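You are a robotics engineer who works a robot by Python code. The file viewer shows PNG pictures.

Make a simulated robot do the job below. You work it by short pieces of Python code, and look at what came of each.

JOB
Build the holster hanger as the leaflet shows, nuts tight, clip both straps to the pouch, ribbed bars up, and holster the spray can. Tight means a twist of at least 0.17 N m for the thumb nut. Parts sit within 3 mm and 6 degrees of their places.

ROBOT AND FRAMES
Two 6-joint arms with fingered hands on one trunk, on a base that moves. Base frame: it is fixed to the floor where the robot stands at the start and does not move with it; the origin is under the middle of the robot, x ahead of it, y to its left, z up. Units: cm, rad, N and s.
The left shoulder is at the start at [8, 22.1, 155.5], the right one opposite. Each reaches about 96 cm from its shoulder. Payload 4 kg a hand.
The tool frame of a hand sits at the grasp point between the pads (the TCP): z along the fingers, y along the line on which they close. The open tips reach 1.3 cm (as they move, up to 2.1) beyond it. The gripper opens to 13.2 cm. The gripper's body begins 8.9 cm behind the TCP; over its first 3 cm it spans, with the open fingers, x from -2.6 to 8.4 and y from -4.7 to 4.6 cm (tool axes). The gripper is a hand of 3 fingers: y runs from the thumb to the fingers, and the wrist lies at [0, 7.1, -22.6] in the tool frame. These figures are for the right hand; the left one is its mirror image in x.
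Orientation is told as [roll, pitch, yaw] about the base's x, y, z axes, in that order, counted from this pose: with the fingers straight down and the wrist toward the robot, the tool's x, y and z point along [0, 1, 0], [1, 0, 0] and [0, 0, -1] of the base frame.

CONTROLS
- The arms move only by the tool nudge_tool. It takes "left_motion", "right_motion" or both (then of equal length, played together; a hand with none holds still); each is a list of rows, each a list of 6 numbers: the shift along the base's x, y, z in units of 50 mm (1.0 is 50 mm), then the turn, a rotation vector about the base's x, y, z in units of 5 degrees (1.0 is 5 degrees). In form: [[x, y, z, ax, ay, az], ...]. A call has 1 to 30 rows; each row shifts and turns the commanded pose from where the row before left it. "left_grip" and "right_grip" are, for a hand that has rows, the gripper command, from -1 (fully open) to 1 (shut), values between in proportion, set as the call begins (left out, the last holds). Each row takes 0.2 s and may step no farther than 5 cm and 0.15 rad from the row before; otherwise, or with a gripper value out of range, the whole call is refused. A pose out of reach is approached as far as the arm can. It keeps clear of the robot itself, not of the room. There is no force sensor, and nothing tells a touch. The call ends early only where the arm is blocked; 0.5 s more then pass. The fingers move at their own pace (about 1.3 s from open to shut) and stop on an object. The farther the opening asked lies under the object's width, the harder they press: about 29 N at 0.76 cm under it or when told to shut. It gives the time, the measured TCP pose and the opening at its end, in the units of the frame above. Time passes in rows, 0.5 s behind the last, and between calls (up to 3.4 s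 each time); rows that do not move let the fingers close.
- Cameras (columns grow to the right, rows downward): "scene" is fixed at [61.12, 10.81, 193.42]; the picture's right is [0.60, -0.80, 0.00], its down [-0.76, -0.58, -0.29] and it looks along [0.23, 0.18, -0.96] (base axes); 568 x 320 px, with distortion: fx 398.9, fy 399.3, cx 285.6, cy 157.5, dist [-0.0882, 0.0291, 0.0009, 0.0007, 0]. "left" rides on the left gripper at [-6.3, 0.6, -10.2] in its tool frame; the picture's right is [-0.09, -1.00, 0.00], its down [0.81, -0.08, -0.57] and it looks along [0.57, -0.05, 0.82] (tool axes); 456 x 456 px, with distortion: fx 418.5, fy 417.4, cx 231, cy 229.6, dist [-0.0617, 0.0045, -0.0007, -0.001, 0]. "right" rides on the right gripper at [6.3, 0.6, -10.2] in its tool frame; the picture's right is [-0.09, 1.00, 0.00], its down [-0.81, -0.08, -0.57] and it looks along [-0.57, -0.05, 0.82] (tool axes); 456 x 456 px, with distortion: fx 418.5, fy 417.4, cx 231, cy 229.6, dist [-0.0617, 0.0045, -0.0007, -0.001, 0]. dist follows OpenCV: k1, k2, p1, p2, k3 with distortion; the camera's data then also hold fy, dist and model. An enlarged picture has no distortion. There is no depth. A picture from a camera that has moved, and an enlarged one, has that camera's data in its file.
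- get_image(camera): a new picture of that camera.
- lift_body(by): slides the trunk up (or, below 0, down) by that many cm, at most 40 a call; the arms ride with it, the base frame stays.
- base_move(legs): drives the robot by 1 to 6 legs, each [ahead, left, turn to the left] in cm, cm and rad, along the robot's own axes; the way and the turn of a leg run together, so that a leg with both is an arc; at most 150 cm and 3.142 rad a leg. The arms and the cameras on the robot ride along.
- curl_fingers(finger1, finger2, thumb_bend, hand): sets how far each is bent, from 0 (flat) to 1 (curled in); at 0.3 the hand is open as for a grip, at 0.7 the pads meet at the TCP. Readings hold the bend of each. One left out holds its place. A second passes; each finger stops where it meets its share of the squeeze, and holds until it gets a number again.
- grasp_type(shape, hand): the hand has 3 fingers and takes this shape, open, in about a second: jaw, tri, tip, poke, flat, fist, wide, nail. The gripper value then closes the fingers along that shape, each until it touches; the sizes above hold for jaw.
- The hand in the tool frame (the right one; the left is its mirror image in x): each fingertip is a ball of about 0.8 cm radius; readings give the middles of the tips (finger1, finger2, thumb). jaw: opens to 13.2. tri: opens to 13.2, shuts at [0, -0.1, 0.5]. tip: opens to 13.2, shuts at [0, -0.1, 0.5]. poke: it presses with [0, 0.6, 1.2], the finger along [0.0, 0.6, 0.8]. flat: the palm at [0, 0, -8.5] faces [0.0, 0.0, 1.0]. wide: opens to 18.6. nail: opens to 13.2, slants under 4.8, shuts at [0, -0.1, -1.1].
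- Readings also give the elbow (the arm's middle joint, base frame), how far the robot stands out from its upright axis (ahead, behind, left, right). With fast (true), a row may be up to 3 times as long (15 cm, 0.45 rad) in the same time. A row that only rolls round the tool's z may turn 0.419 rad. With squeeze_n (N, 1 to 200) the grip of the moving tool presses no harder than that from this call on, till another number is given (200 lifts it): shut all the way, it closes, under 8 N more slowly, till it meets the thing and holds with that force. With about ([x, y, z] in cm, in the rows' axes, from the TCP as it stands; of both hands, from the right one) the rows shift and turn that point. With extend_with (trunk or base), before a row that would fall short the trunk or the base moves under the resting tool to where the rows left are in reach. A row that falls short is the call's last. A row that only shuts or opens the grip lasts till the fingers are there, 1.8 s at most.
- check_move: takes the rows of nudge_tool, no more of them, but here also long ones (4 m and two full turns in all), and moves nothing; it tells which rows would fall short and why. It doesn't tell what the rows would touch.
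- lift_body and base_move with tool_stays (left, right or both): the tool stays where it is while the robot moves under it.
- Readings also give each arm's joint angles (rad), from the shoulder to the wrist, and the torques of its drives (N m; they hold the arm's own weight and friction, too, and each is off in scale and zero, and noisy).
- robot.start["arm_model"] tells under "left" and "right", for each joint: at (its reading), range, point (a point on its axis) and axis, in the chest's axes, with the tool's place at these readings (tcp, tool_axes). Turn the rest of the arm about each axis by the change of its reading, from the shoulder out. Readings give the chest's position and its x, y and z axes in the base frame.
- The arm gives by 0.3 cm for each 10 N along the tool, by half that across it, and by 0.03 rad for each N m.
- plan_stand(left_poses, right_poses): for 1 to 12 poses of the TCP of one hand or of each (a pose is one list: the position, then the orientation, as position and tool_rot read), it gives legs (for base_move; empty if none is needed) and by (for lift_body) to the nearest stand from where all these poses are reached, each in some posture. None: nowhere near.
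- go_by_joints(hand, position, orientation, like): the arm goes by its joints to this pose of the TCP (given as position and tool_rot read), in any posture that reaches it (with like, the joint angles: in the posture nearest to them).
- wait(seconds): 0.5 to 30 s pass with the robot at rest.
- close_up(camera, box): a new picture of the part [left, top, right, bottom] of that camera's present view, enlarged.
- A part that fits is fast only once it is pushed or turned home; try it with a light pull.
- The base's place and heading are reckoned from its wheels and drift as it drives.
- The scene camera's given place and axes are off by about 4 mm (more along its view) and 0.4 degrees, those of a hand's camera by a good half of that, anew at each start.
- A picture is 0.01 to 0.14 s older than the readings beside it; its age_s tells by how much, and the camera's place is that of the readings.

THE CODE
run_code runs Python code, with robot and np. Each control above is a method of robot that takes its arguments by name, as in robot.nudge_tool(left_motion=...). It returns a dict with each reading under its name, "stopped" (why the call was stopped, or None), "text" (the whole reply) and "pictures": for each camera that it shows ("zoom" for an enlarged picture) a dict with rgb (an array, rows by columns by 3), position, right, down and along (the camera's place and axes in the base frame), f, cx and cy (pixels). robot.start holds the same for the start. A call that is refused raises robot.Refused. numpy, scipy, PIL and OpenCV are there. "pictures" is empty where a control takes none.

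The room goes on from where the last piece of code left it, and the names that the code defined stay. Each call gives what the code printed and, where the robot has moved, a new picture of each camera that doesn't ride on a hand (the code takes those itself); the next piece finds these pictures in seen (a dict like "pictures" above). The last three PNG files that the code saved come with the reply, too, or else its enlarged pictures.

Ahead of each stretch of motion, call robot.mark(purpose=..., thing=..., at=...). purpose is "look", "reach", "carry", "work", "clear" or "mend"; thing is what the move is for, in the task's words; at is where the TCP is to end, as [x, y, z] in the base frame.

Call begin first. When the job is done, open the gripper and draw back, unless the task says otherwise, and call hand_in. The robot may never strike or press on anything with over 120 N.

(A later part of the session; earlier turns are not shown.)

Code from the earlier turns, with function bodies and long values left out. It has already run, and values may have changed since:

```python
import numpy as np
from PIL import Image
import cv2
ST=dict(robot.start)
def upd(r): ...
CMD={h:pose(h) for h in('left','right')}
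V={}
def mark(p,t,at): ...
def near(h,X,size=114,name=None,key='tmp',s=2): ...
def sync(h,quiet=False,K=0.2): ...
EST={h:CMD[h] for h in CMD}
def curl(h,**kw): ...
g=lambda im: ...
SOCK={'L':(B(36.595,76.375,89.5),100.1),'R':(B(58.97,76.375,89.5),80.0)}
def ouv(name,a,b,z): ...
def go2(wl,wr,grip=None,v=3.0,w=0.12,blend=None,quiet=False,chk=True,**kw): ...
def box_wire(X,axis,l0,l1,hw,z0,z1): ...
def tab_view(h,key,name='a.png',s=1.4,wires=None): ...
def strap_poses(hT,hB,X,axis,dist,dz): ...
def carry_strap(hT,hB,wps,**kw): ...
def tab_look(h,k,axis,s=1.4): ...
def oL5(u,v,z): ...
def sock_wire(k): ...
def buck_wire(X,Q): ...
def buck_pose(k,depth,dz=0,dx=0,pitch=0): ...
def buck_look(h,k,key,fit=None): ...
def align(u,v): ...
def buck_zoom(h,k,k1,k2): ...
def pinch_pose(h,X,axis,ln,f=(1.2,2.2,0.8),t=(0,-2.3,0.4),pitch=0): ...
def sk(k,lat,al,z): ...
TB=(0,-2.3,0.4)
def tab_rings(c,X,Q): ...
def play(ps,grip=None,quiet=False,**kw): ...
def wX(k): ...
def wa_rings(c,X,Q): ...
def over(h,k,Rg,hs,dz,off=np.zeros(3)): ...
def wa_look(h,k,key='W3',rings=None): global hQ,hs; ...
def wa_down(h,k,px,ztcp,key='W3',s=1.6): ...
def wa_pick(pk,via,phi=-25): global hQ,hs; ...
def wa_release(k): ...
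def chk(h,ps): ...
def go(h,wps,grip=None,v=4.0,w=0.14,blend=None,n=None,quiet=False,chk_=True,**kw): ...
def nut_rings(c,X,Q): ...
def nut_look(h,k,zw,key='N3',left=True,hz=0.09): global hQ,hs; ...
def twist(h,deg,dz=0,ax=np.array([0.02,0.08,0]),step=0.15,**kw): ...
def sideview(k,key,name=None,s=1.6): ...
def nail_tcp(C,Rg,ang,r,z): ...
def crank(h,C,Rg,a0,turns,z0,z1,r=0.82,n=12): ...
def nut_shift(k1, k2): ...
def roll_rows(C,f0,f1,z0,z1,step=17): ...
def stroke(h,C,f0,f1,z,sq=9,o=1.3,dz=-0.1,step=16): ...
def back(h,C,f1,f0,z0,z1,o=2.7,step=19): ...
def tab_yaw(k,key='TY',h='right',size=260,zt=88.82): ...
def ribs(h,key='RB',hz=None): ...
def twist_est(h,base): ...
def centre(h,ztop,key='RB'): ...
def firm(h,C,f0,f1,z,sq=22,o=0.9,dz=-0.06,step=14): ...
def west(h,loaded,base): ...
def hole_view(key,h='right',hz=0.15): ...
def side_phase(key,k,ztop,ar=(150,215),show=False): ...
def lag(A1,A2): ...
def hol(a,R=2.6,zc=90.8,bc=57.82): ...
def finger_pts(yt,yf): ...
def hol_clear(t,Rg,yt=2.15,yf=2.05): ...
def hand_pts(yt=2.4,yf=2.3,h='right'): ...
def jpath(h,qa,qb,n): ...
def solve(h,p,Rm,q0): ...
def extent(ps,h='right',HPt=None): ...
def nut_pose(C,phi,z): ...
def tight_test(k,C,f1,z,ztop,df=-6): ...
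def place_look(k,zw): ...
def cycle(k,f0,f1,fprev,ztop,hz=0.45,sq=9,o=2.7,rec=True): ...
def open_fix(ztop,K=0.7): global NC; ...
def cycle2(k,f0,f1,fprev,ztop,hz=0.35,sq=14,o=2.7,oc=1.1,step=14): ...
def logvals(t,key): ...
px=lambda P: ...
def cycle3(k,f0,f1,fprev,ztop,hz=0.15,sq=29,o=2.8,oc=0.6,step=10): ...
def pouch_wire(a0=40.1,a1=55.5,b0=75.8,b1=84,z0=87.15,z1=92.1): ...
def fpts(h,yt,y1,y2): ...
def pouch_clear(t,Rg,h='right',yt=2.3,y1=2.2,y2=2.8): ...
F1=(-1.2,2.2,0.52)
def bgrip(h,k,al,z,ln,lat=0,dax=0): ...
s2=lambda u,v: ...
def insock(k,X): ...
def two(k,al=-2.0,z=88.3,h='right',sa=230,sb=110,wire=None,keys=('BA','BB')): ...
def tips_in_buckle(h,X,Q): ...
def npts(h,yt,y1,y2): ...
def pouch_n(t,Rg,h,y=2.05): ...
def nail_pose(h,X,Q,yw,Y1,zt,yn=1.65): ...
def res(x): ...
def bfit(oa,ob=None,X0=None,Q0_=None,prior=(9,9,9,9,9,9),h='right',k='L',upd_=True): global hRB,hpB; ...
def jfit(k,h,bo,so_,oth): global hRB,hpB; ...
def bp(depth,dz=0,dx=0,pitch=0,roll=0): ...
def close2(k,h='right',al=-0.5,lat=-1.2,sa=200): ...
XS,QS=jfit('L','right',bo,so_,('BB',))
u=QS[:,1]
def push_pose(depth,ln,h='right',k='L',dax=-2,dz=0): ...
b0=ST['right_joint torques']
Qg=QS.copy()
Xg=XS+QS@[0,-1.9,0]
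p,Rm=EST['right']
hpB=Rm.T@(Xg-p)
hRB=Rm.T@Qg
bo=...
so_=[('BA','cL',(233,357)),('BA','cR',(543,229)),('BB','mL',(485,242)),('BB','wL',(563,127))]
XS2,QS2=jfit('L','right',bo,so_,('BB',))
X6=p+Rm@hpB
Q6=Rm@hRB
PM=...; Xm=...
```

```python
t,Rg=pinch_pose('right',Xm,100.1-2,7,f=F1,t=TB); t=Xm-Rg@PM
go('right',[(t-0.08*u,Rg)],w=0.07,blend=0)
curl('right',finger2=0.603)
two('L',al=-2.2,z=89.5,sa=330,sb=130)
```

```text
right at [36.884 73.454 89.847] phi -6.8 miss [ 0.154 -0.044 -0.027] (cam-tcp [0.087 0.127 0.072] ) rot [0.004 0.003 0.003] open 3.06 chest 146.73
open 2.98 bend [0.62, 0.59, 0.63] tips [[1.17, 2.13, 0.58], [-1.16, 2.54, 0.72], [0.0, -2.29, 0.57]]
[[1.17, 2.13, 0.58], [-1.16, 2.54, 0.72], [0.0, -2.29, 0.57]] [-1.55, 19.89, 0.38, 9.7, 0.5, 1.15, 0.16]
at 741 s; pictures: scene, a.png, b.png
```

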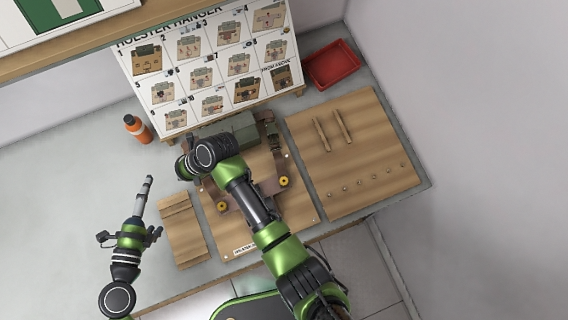

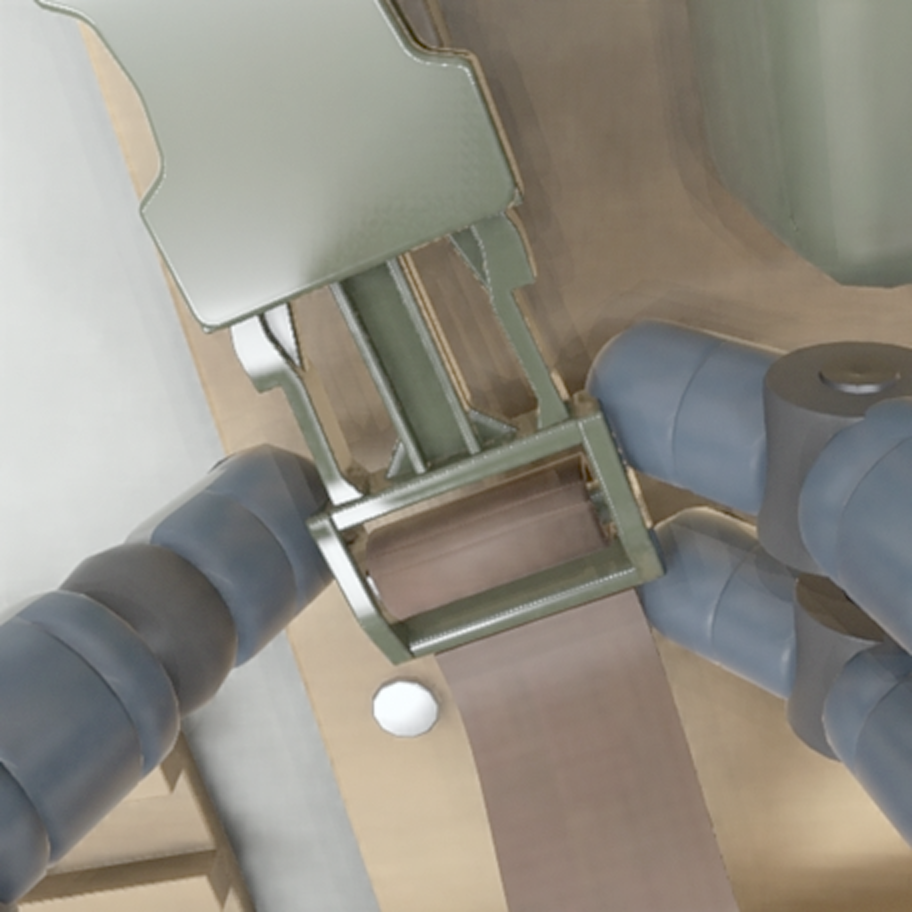

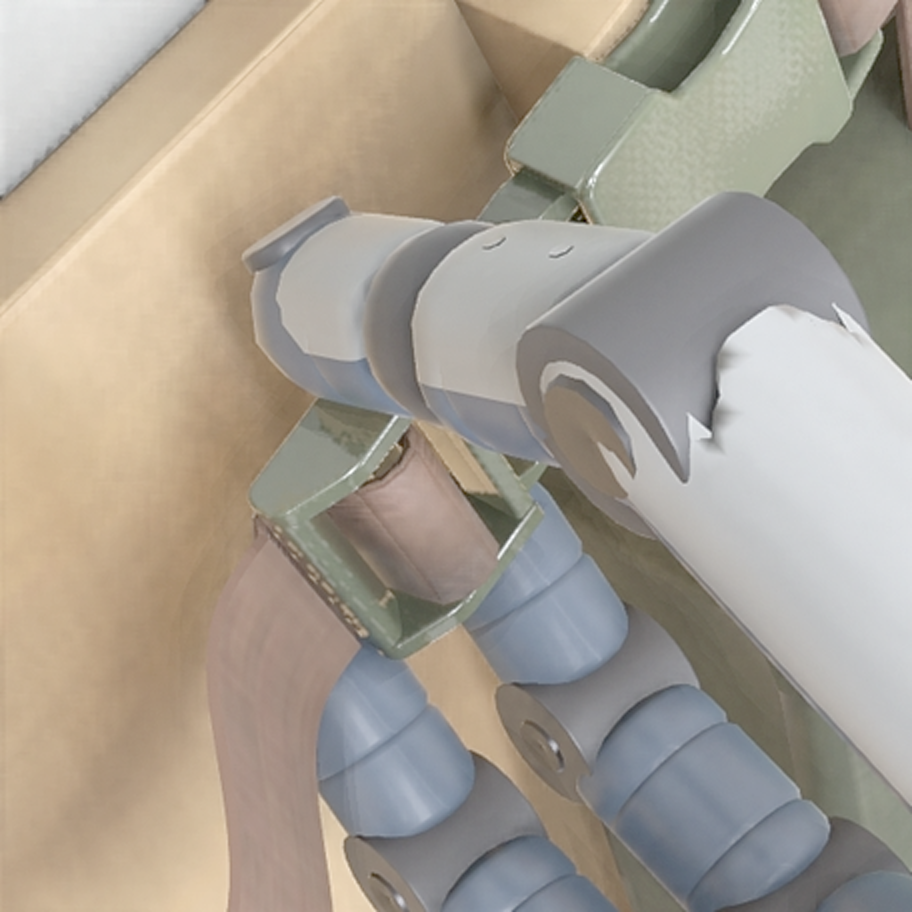

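```python
p,Rm=EST['right']; hpB=Rm.T@(X6-p); hRB=Rm.T@Q6
bo=[('BA','fL',(306,521)),('BA','fR',(601,412)),('BA','baL',(394,665)),('BA','baR',(663,575)),('BA','shL',(258,392)),('BA','shR',(534,281)),('BB','baR',(397,658)),('BB','bbL',(247,495)),('BB','baL',(292,529)),('BB','fR',(543,511))]
so_=[('BA','cL',(207,333)),('BA','cR',(522,201)),('BB','mL',(543,179)),('BB','wL',(615,72))]
XS2,QS2=jfit('L','right',bo,so_,('BB',)); X6=p+Rm@hpB; Q6=Rm@hRB
print(((p+np.array(ST['right_fingertips'])@Rm.T-XS2)@QS2).round(2))
```

```text
res [ 0.5  0.4 -0.9 -2.6 -1.3  2.1 -0.8 -1.8 -2.1  2.5  3.  -2.   1.7  2.9 -0.6  0.4 -0.9 -2.8 -1.5  1.8  2.1  1.1  0.   0.7 -0.2 -3.6  1.5  1.2] socket shift [-0.2   0.1  -0.09] cam off [2.  7.6]
tip mid [-0.02  1.04  0.06] tipL [-1.06  1.04  0.08] tipR [1.03 1.04 0.03] front [-0.02 -2.14  0.02] pitch,roll,yaw [0.6 1.5 0.1]
[[2.35, -0.36, 0.05], [2.07, -2.68, -0.38], [-2.21, -0.17, -0.17]]
[[ 2.33 -2.5  -0.01]
 [ 2.04 -4.81 -0.45]
 [-2.24 -2.31 -0.11]]
at 741 s; pictures: none, as the robot has not moved
```

```python
tp=np.array(ST['right_fingertips']); PM=(tp[0]+tp[2])/2; Xm=CMD['right'][0]+CMD['right'][1]@PM+[0,0,0.08]
t,Rg=pinch_pose('right',Xm,100.1-3,3,f=F1,t=TB); t=Xm-Rg@PM
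print([pouch_clear(t+d*u,Rg,yt=2.2,y1=2.2,y2=2.4) for d in(0,0.5,0.7,0.9)])
go('right',[(t,Rg)],w=0.07,blend=0)
curl('right',finger2=0.625); b1=ST['right_joint torques']
go('right',[(t+0.65*u,Rg)],v=0.22,blend=0); print(west('right',ST['right_joint torques'],b0))
two('L',al=-1.8,z=89.5,sa=330,sb=130)
```

```text
[0.63, 0.17, -0.01, -0.19]
right at [36.853 73.471 89.942] phi -8.0 miss [-0.07  -0.1   -0.149] (cam-tcp [ 0.091 -0.039 -0.134] ) rot [ 0.001  0.002 -0.002] open 3.04 chest 146.7
open 3.1 bend [0.6, 0.58, 0.62] tips [[1.24, 2.29, 0.51], [-1.19, 2.88, 0.36], [-0.06, -1.97, 0.31]]
right at [36.734 74.163 89.977] phi -7.7 miss [-0.086  0.166  0.027] (cam-tcp [-0.003 -0.144 -0.162] ) rot [0.001 0.    0.002] open 3.02 chest 146.72
[ 1.29  0.81 -3.17 -0.03 -0.05 -0.  ]
[[1.24, 2.29, 0.51], [-1.28, 2.85, 0.55], [0.0, -2.04, 0.53]] [-1.24, 20.41, 0.14, 9.43, 0.52, 0.49, 0.38]
at 745 s; pictures: scene, a.png, b.png
```

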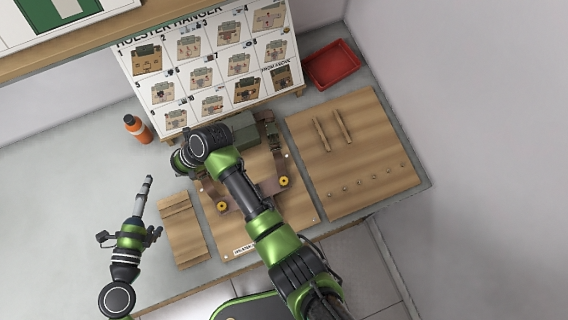

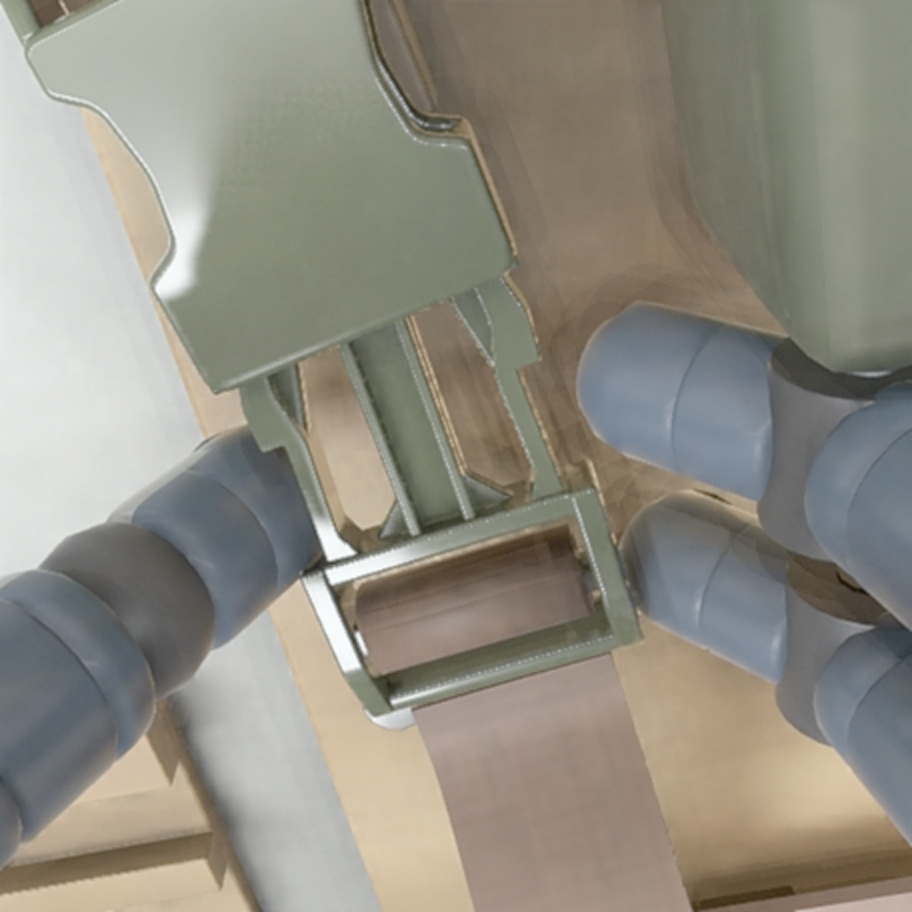

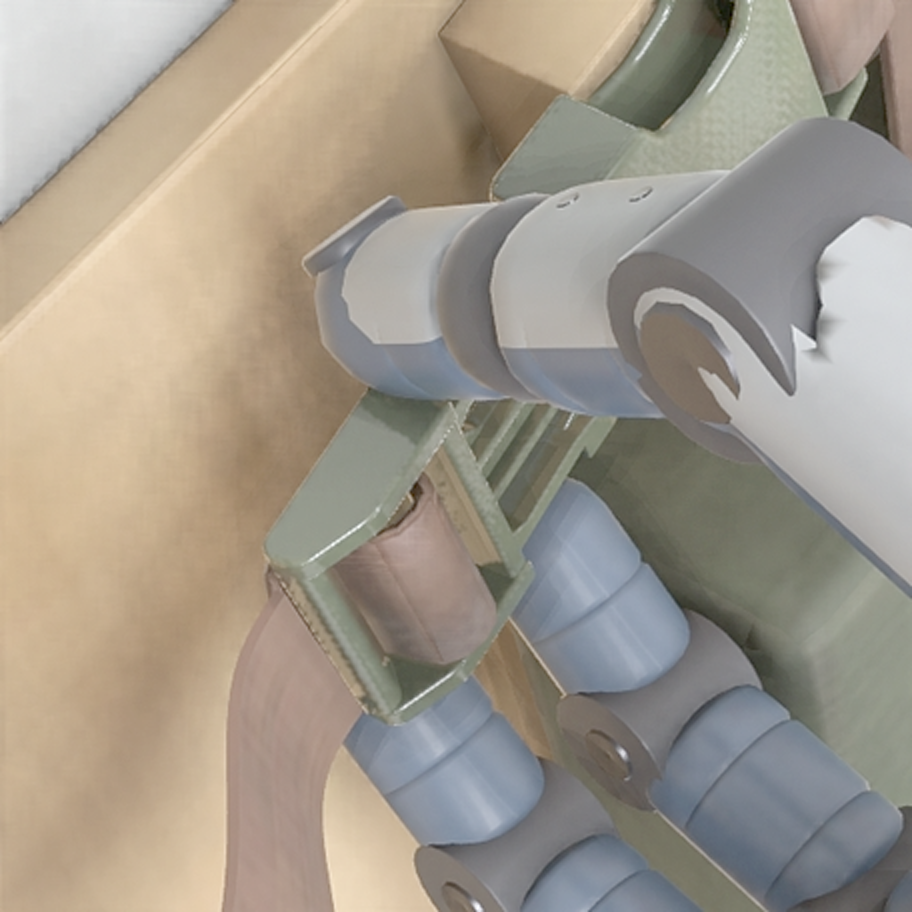

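```python
mark('mend','left buckle',sk('L',0,-6.2,88.8))
p,Rg=CMD['right']; print(pouch_clear(p,Rg,yt=2.8,y1=2.7,y2=3.5))
curl('right',finger1=0.585,finger2=0.535,thumb_bend=0.578)
upd(robot.wait(seconds=0.5)); 
two('L',al=-2.6,z=89.0,sa=330,sb=140)
```

```text
-0.03
open 4.44 bend [0.6, 0.53, 0.56] tips [[1.22, 2.59, 0.4], [-1.2, 3.6, 0.41], [0.02, -3.28, 0.46]]
[[1.22, 2.59, 0.4], [-1.2, 3.6, 0.41], [0.02, -3.28, 0.46]] [-1.19, 19.52, 0.94, 9.09, 0.51, 0.28, 0.39]
at 747 s; pictures: scene, a.png, b.png
```

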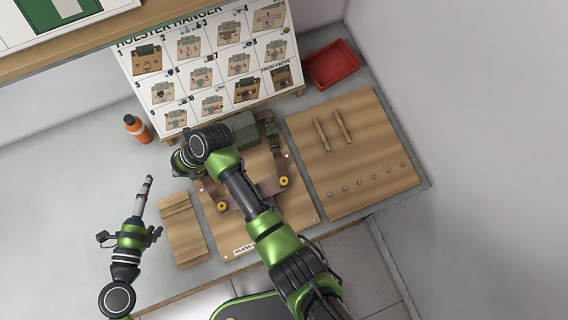

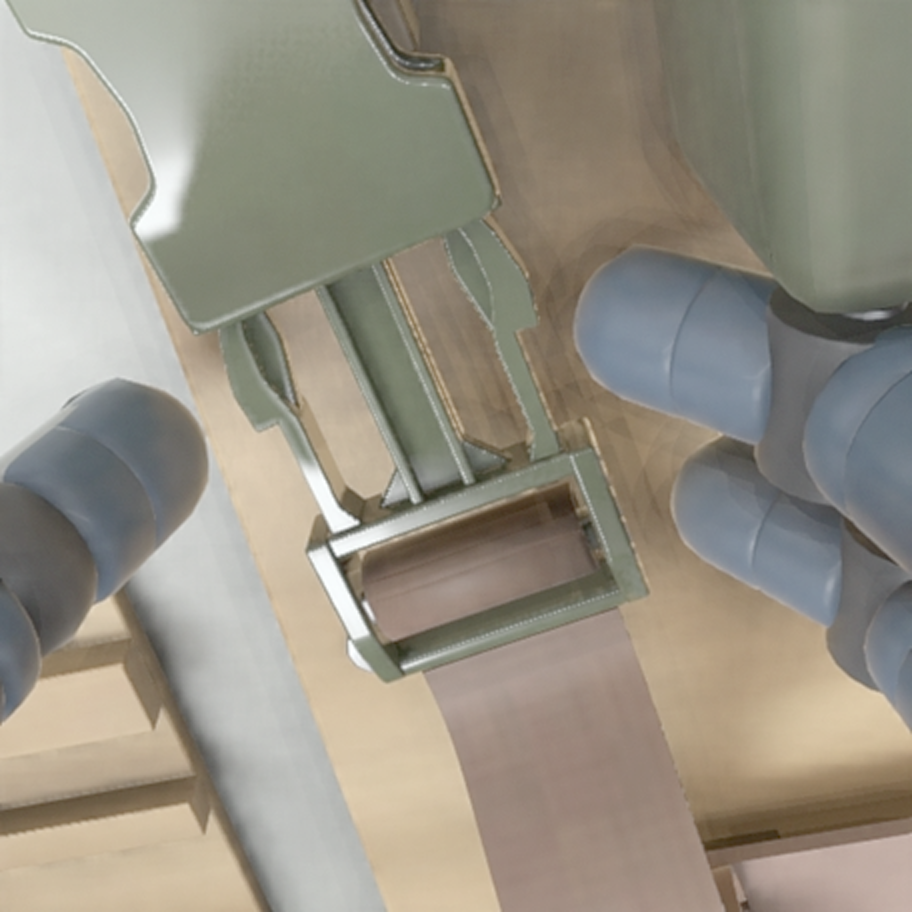

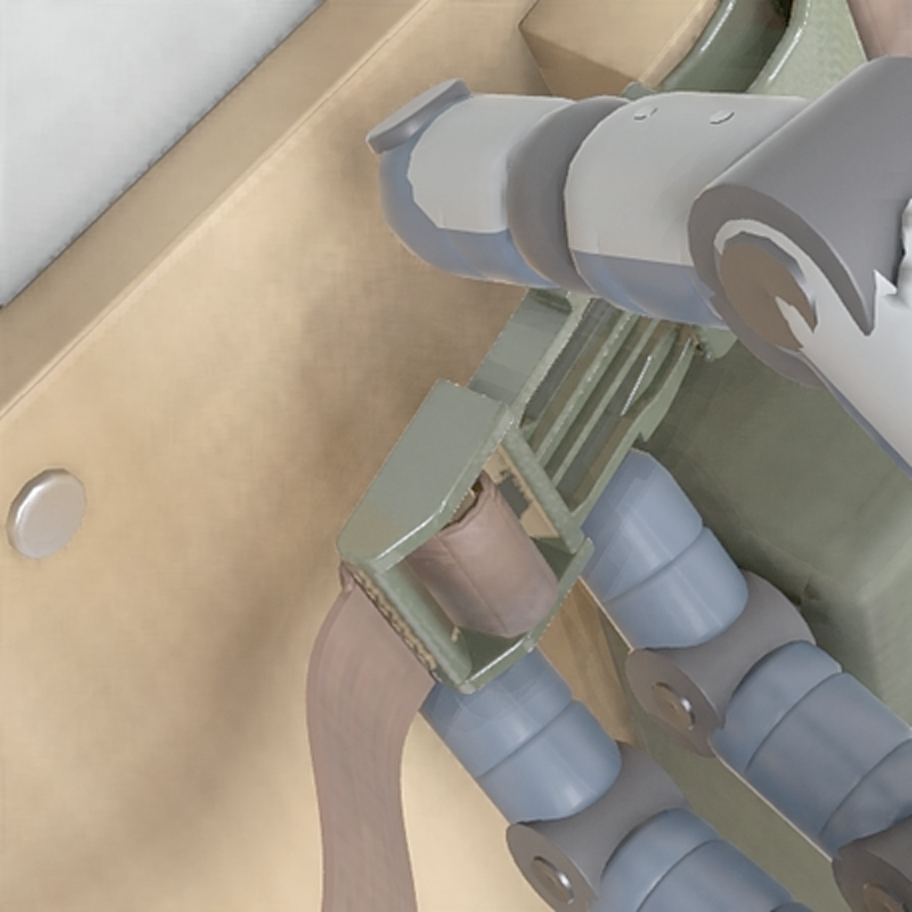

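```python
p,Rm=EST['right']; hpB=Rm.T@(X6-p); hRB=Rm.T@Q6
bo=[('BA','fL',(306,551)),('BA','fR',(595,447)),('BA','baL',(386,682)),('BA','baR',(649,594)),('BA','shL',(257,432)),('BA','shR',(537,324)),('BB','baR',(467,695)),('BB','bbL',(336,546)),('BB','baL',(378,575)),('BB','fR',(595,546)),('BB','fbL',(439,379)),('BB','fL',(514,409))]
so_=[('BA','cL',(196,335)),('BA','cR',(503,204)),('BB','cR',(712,360))]
XS2,QS2=jfit('L','right',bo,so_,('BB',)); X6=p+Rm@hpB; Q6=Rm@hRB
Xr=X6+Q6@np.array([0,-2.15,-0.13]); print(insock('L',Xr),insock('L',XS2))
FP=(-1.2,1.85,0.5); TP=(0,-1.85,0.42)
def rear_pose(X,h='right',k='L',ln=0): return pinch_pose(h,X,SOCK[k][1],ln,f=FP,t=TP)
tb,Rb=rear_pose(Xr-1.05*u); print([((tb+Rb@np.array(v)-X6)@Q6).round(2) for v in ST['right_fingertips']])
p,Rg=CMD['right']; print([((p+Rg@np.array(v)-X6)@Q6).round(2) for v in ST['right_fingertips']])
```

```text
res [ 0.6  0.2 -1.  -2.5 -0.5  3.2  0.4 -0.2  0.6  1.2  0.4 -1.3  2.3  0.9 -2.3  0.3 -0.6 -2.7 -1.7  1.7  3.7 -0.3 -1.8 -0.2  0.9 -0.6 -0.8  0.5  0.4  0.2] socket shift [-0.15  0.02 -0.07] cam off [2.9 3.7]
tip mid [0.   0.54 0.11] tipL [-1.04  0.55  0.16] tipR [1.05 0.52 0.06] front [-0.03 -2.63  0.36] pitch,roll,yaw [-4.5  2.7 -0.8]
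[[2.75, 0.81, 0.11], [3.02, -1.78, -0.22], [-3.19, 1.42, -0.33]]
[-0.21 -4.74 89.81] [-0.15  0.05 89.43]
[array([ 2.67, -3.39,  0.01]), array([ 2.92, -5.99, -0.18]), array([-3.28, -2.77, -0.4 ])]
[array([2.76, 0.8 , 0.1 ]), array([ 3.02, -1.79, -0.22]), array([-3.19,  1.43, -0.32])]
at 747 s; pictures: none, as the robot has not moved
```

```python
tb,Rb=rear_pose(Xr-1.0*u+[0,0,-0.05])
go('right',[(tb,Rb)],v=1.0,w=0.06,blend=0.5)
curl('right',finger1=0.636,thumb_bend=0.636)
two('L',al=-3.6,z=89.5,sa=330,sb=140); print(tips_in_buckle('right',X6,Q6))
```

```text
sim right rows 5 worst 0.01 margin 0.57 jump 0.04 q [-0.375  0.39   0.     1.272  0.641 -1.434  1.886]
right at [37.326 70.104 90.229] phi -7.7 miss [0.016 0.073 0.086] (cam-tcp [-0.047  0.098 -0.186] ) rot [ 0.002 -0.003  0.004] open 4.51 chest 146.7
open 2.71 bend [0.63, 0.53, 0.63] tips [[1.26, 1.97, 0.52], [-1.25, 3.62, 0.53], [0.04, -2.07, 0.41]]
[[1.26, 1.97, 0.52], [-1.25, 3.62, 0.53], [0.04, -2.07, 0.41]] [-1.46, 17.56, 0.18, 9.33, 0.6, 0.34, 0.4]
[[ 2.1  -3.08 -0.15]
 [ 2.94 -5.96 -0.33]
 [-2.12 -3.05 -0.33]]
at 749 s; pictures: scene, a.png, b.png
```

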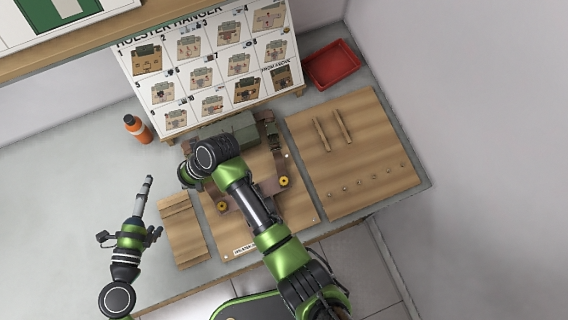

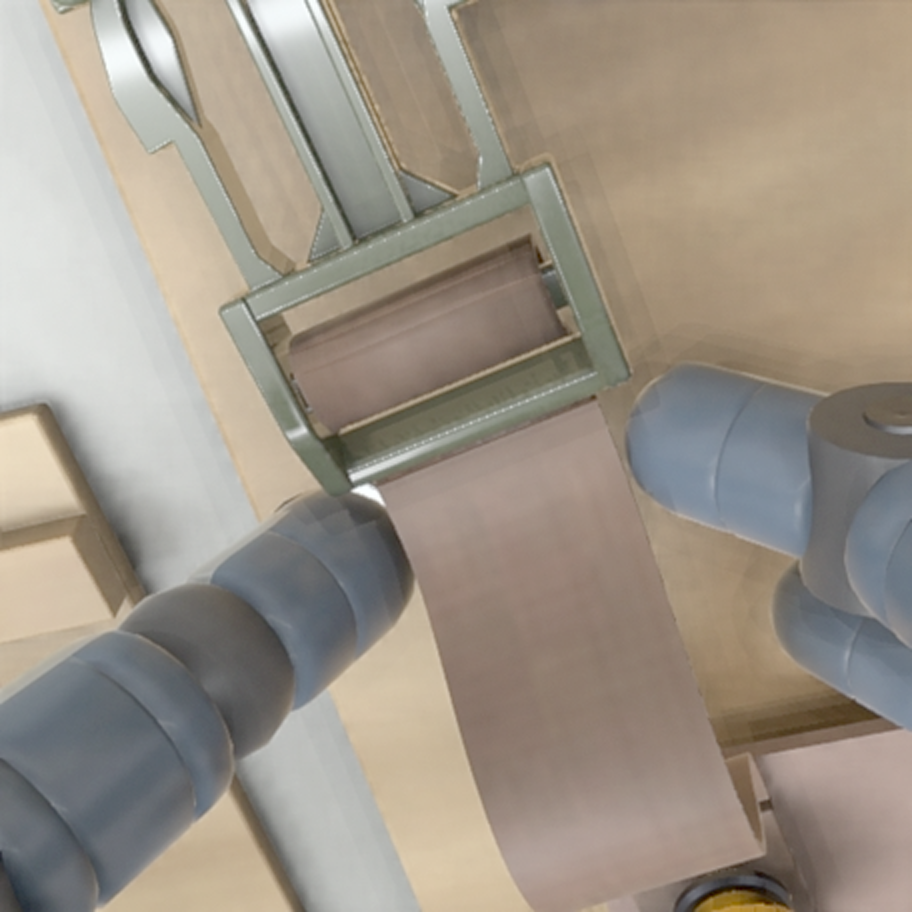

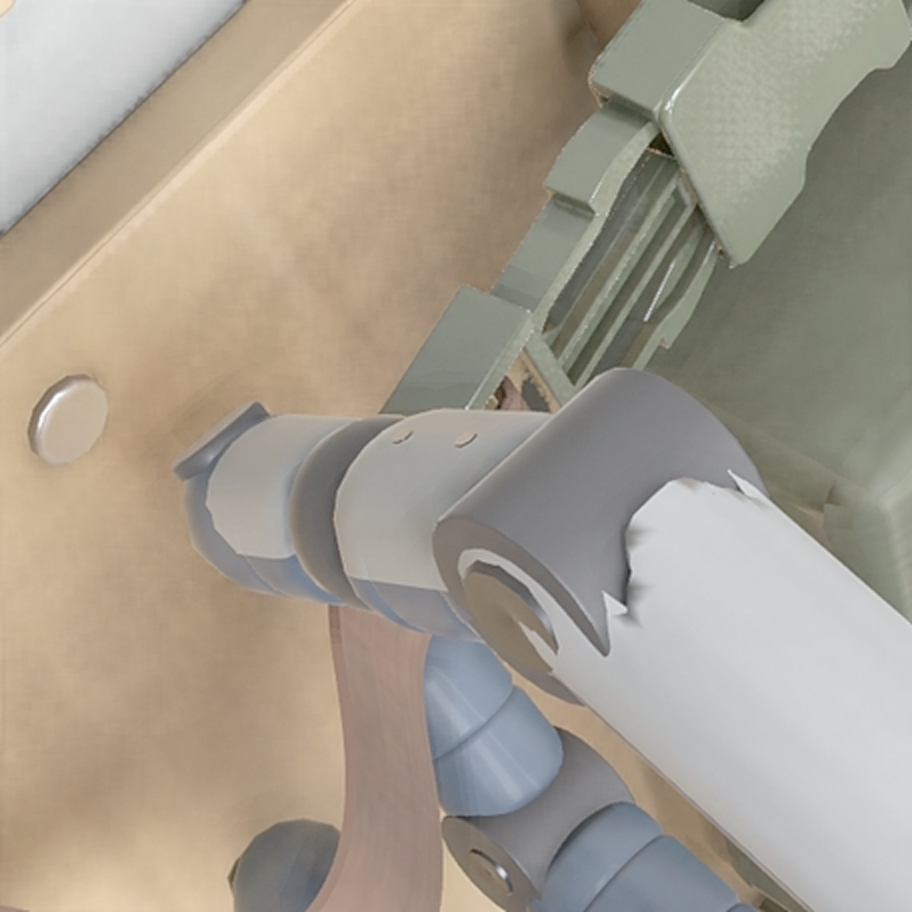

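```python
p,Rg=CMD['right']; tp=np.array(ST['right_fingertips']); PM=(tp[0]+tp[2])/2
print('balls',((p+Rg@PM-XS2)@QS2).round(2))
mark('work','left buckle',p+2.9*u+[0,0,-0.4])
go('right',[(p+0.3*u,Rg)],v=0.3,blend=0)
curl('right',finger1=0.652,thumb_bend=0.652); b1=ST['right_joint torques']
p,Rg=CMD['right']
go('right',[(p+0.6*u+[0,0,-0.17],Rg),(p+1.15*u+[0,0,-0.3],Rg)],v=0.25,blend=0); print(west('right',ST['right_joint torques'],b1),west('right',ST['right_joint torques'],b0))
two('L',al=-2.2,z=89.5,sa=330,sb=140)
```

```text
balls [-0.08 -5.71  0.34]
right at [37.271 70.39  90.216] phi -7.6 miss [-0.005 -0.046 -0.064] (cam-tcp [-0.057  0.117 -0.13 ] ) rot [ 0.001 -0.003  0.004] open 2.71 chest 146.7
open 2.13 bend [0.65, 0.53, 0.64] tips [[1.19, 1.7, 0.58], [-1.25, 3.62, 0.53], [0.05, -1.78, 0.42]]
sim right rows 5 worst 0.00 margin 0.58 jump 0.05 q [-0.375  0.436  0.     1.192  0.643 -1.408  1.864]
right at [37.082 71.449 89.913] phi -7.5 miss [ 0.084 -0.363 -0.014] (cam-tcp [-0.014  0.147  0.003] ) rot [-0.002 -0.001  0.005] open 1.99 chest 146.66
[ 9.25 -2.58 -0.46 -0.03 -0.01  0.06] [ 9.56 -1.85 -2.43  0.02 -0.04  0.05]
[[1.19, 1.64, 0.48], [-1.25, 3.62, 0.53], [0.0, -1.55, 0.26]] [0.05, 24.43, 0.57, 11.49, 0.5, 2.45, -0.36]
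at 753 s; pictures: scene, a.png, b.png
```

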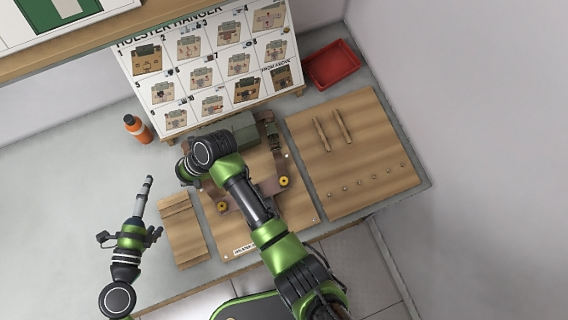

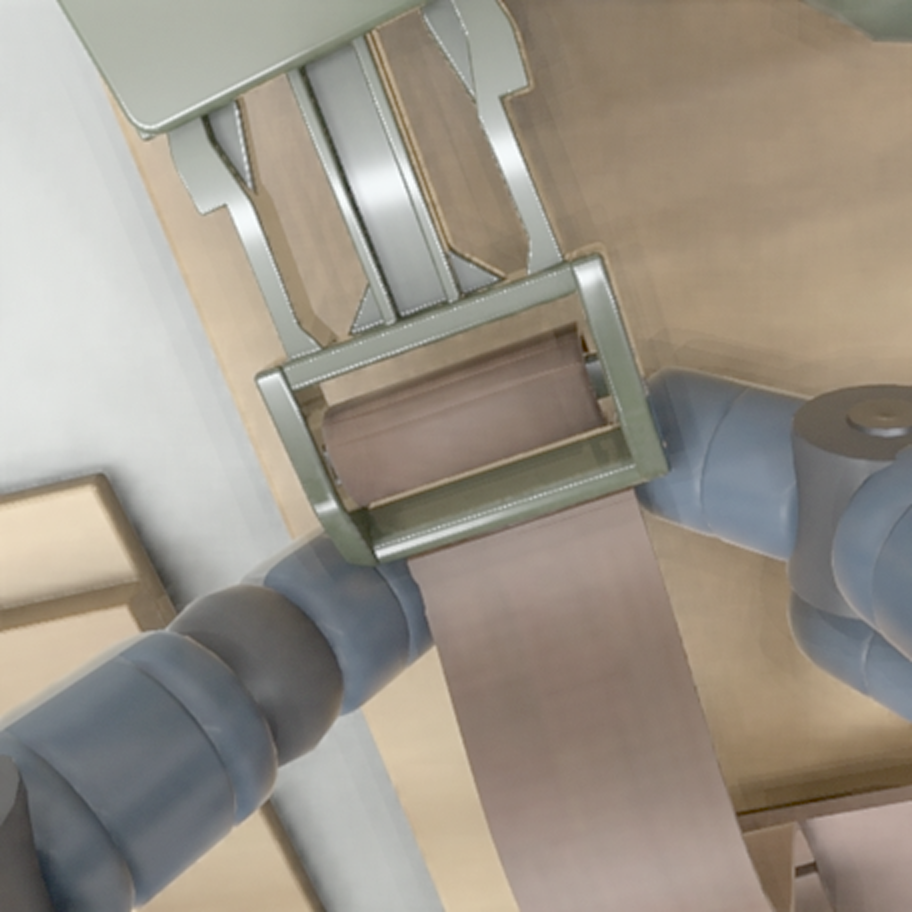

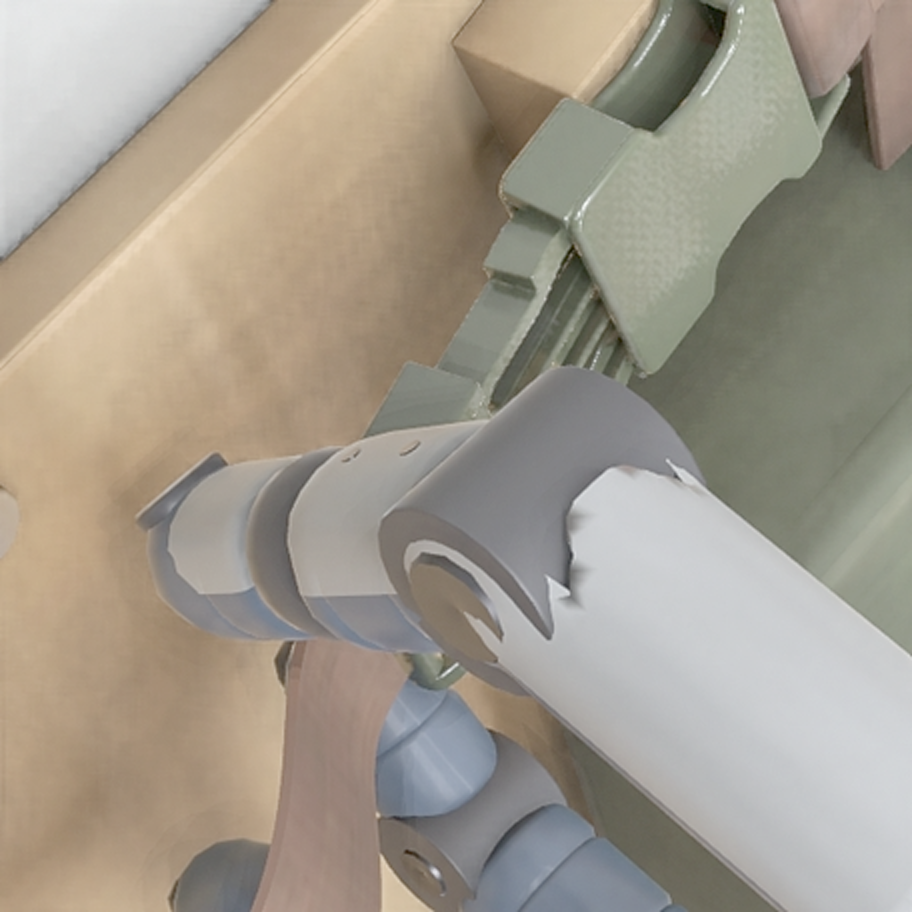

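```python
p,Rm=EST['right']; hpB=Rm.T@(X6-p); hRB=Rm.T@Q6
bo=[('BA','fL',(255,378)),('BA','fR',(602,254)),('BA','baL',(358,567)),('BA','baR',(668,473)),('BA','shL',(201,215)),('BA','shR',(528,87)),('BB','fbL',(407,362)),('BB','fL',(487,386)),('BB','sbL',(483,264)),('BB','shL',(530,283)),('BB','baR',(441,688))]
so_=[('BA','cL',(143,139)),('BB','cR',(645,377)),('BB','mL',(537,212)),('BB','wL',(603,113))]
XS3,QS3=jfit('L','right',bo,so_,('BB',)); X7=p+Rm@hpB; Q7=Rm@hRB
near('left',sk('L',-1.2,-0.5,89.5),76,key='CB'); Image.fromarray(cv2.resize(g(V['CB']['rgb']),None,fx=2,fy=2,interpolation=cv2.INTER_CUBIC)).save('b.png')
near('right',sk('L',0,-0.5,89.7),220,key='CA'); Image.fromarray(cv2.resize(g(V['CA']['rgb']),None,fx=2,fy=2,interpolation=cv2.INTER_CUBIC)).save('a.png')
```

```text
res [ 1.1 -0.6 -1.9 -2.  -2.4  3.6 -0.6 -2.6 -0.4  1.5  3.2 -0.8  0.6  0.4 -4.9 -0.7  2.   0.2  1.7 -2.5 -0.5  4.1  1.5  1.2  0.6  1.3 -0.5 -3.9  1.1  0.8] socket shift [-0.19  0.42 -0.06] cam off [-5.7 10.9]
tip mid [ 0.09  0.87 -0.19] tipL [-0.95  0.94 -0.15] tipR [ 1.14  0.79 -0.23] front [-0.1  -2.25  0.41] pitch,roll,yaw [-10.9   2.2  -3.9]
[[1.93, -2.26, -0.72], [3.27, -5.06, -1.23], [-1.46, -2.65, -0.79]]
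at 753 s; pictures: b.png, a.png
```

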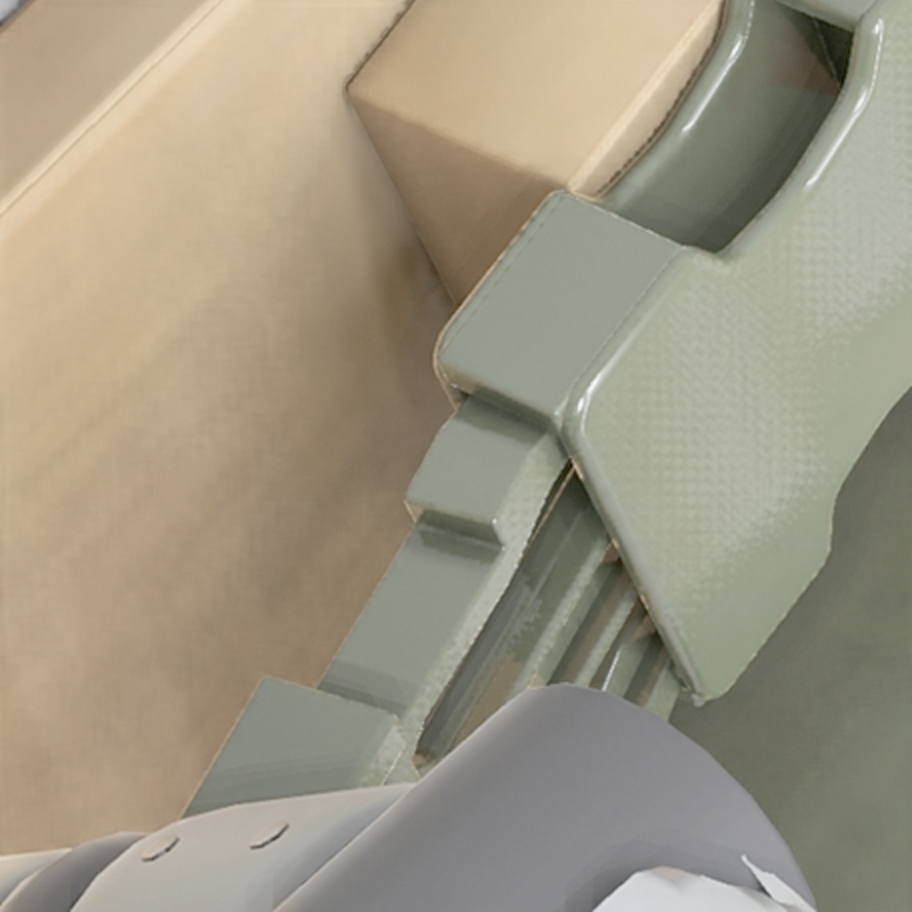

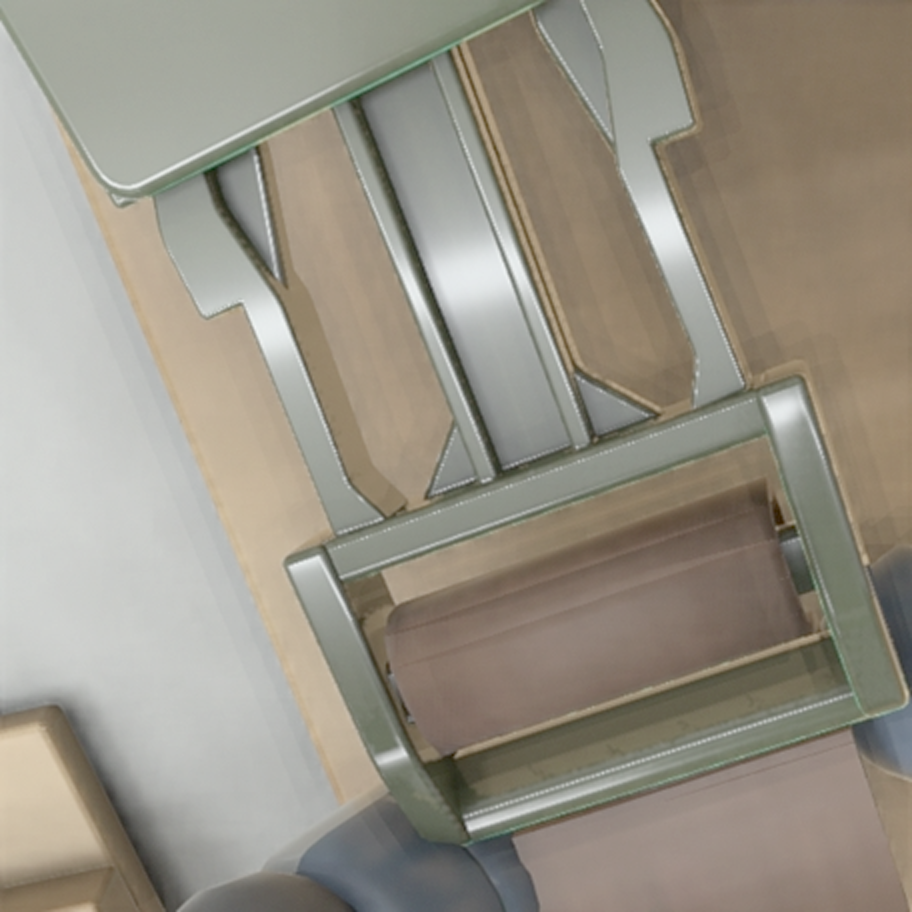

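```python
p,Rg=CMD['right']
mark('mend','left buckle',p-1.1*u+[0,0,1.0])
go('right',[(p-1.1*u+[0,0,-0.05],Rg)],v=0.4,blend=0)
curl('right',finger1=0.595,thumb_bend=0.595)
sync('right',K=0.7)
two('L',al=-3.0,z=89.6,sa=330,sb=140)
```

```text
right at [37.287 70.416 89.853] phi -7.6 miss [ 0.042  0.249 -0.051] (cam-tcp [-0.102  0.215  0.003] ) rot [ 0.004 -0.002  0.002] open 2.07 chest 146.65
open 3.95 bend [0.59, 0.53, 0.6] tips [[1.15, 2.61, 0.52], [-1.25, 3.62, 0.53], [0.02, -2.69, 0.46]]
right at [37.324 70.536 89.812] phi -7.6 miss [ 0.053  0.171 -0.058] (cam-tcp [-0.102  0.229  0.009] ) rot [ 0.002 -0.002  0.001] open 3.95 chest 146.65
[[1.15, 2.61, 0.52], [-1.25, 3.62, 0.53], [0.02, -2.69, 0.46]] [-1.67, 17.04, 0.19, 8.98, 0.51, 0.3, 0.49]
at 755 s; pictures: scene, a.png, b.png
```

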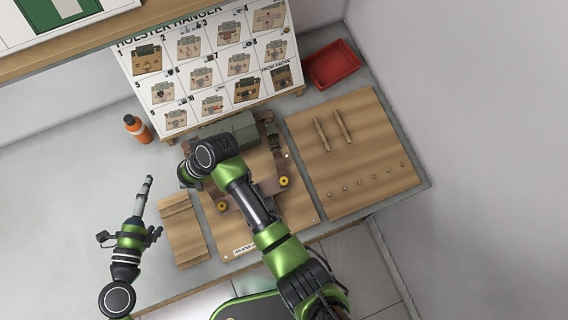

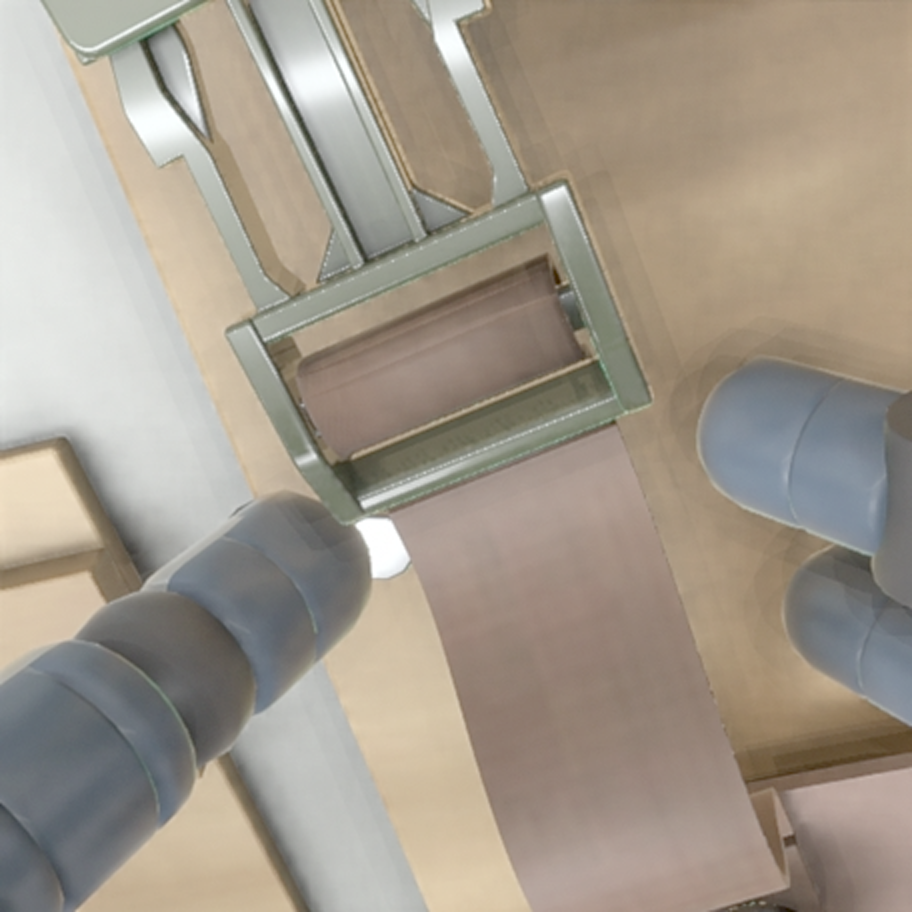

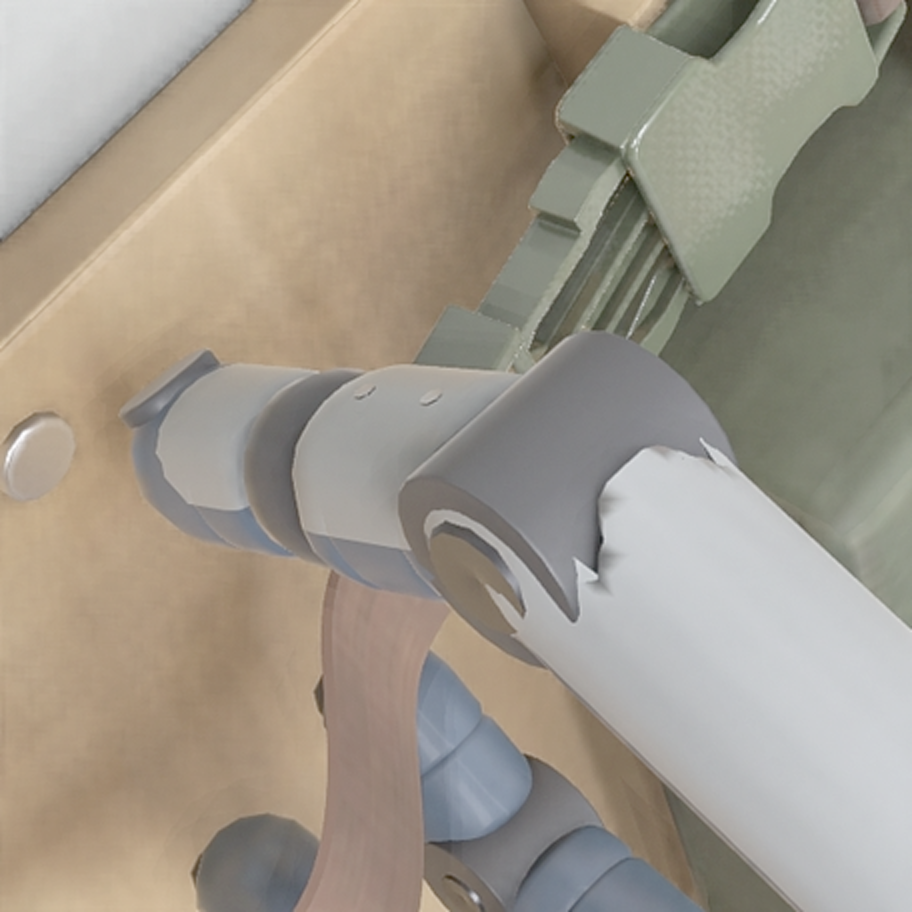

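```python
p,Rm=EST['right']; hpB=Rm.T@(X7-p); hRB=Rm.T@Q7
bo=[('BA','fL',(225,331)),('BA','fR',(567,181)),('BA','baL',(344,525)),('BA','baR',(652,404)),('BA','shL',(158,166)),('BB','fbL',(448,306)),('BB','fL',(522,328)),('BB','sbL',(529,201)),('BB','shL',(574,220))]
so_=[('BA','cL',(82,62)),('BB','cR',(700,306)),('BB','mL',(594,137)),('BB','wL',(662,42))]
XS3,QS3=jfit('L','right',bo,so_,('BB',)); X7=p+Rm@hpB; Q7=Rm@hRB
print(((X7+Q7@[0,-2.15,0]-XS3)@QS3).round(2),((p+np.array(ST['right_fingertips'])@Rm.T-XS3)@QS3).round(2).tolist())
_=bfit({'fL':(225,331),'fR':(567,181),'baL':(344,525),'baR':(652,404),'shL':(158,166)},prior=(9,9,9,0.1,0.02,9),upd_=False)
```

```text
res [ 0.8 -0.8  0.4 -1.7 -2.4  1.5  0.6  0.  -0.4  0.4  0.6 -0.3 -3.4  0.3  0.9  1.8  0.7 -0.5  1.1  0.8  1.7  0.6 -0.7 -2.2  0.3  0.2] socket shift [-0.1   0.16 -0.06] cam off [-0.2  6.5]
tip mid [ 0.02  0.8  -0.12] tipL [-1.02  0.8  -0.11] tipR [ 1.07  0.79 -0.12] front [-0.01 -2.35  0.35] pitch,roll,yaw [-8.5  0.4 -0.5]
[[2.65, -3.27, -0.89], [2.91, -5.83, -1.28], [-2.74, -2.77, -0.92]]
[-0.02 -4.48  0.65] [[2.61, -5.74, -0.08], [2.85, -8.33, -0.09], [-2.78, -5.21, -0.15]]
pos [36.902 74.204 89.751] rot deg [-6.999 -0.715  9.492] res [ 1.3 -0.5  0.4 -0.6 -1.8  0.2  0.2 -0.2 -0.3  1.1]
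front [-0.09 -2.18 89.75] tips [-0.06  0.97 89.36] pitch,roll,yaw [-7.  -0.1 -0.6]
[[2.65, -3.28, -0.8], [2.91, -5.85, -1.13], [-2.74, -2.8, -0.8]]
at 755 s; pictures: none, as the robot has not moved
```

```python
XS,QS=XS3,QS3; u=QS[:,1]
def rp(al,dz,lat=0): return rear_pose(XS+QS@np.array([lat,al,dz]))
go('right',[rp(-5.55,1.1)],v=0.6,blend=0)
curl('right',finger1=0.645,thumb_bend=0.645)
go('right',[rp(-5.5,0.05)],v=0.35,blend=0)
two('L',al=-3.0,z=89.5,sa=330,sb=140)
```

```text
right at [37.375 70.45  91.   ] phi -8.1 miss [-0.011 -0.095  0.012] (cam-tcp [-0.052  0.258 -0.082] ) rot [ 0.002 -0.003 -0.004] open 3.95 chest 146.65
open 2.55 bend [0.63, 0.53, 0.64] tips [[1.26, 1.85, 0.46], [-1.25, 3.62, 0.53], [0.04, -1.99, 0.5]]
right at [37.357 70.499 89.979] phi -8.1 miss [-0.056 -0.093  0.158] (cam-tcp [-0.11   0.022  0.07 ] ) rot [ 0.002 -0.003 -0.004] open 2.46 chest 146.65
[[1.26, 1.83, 0.49], [-1.25, 3.62, 0.53], [-0.04, -1.84, 0.53]] [-0.94, 17.32, 0.42, 8.28, 0.6, 0.46, 0.4]
at 758 s; pictures: scene, a.png, b.png
```

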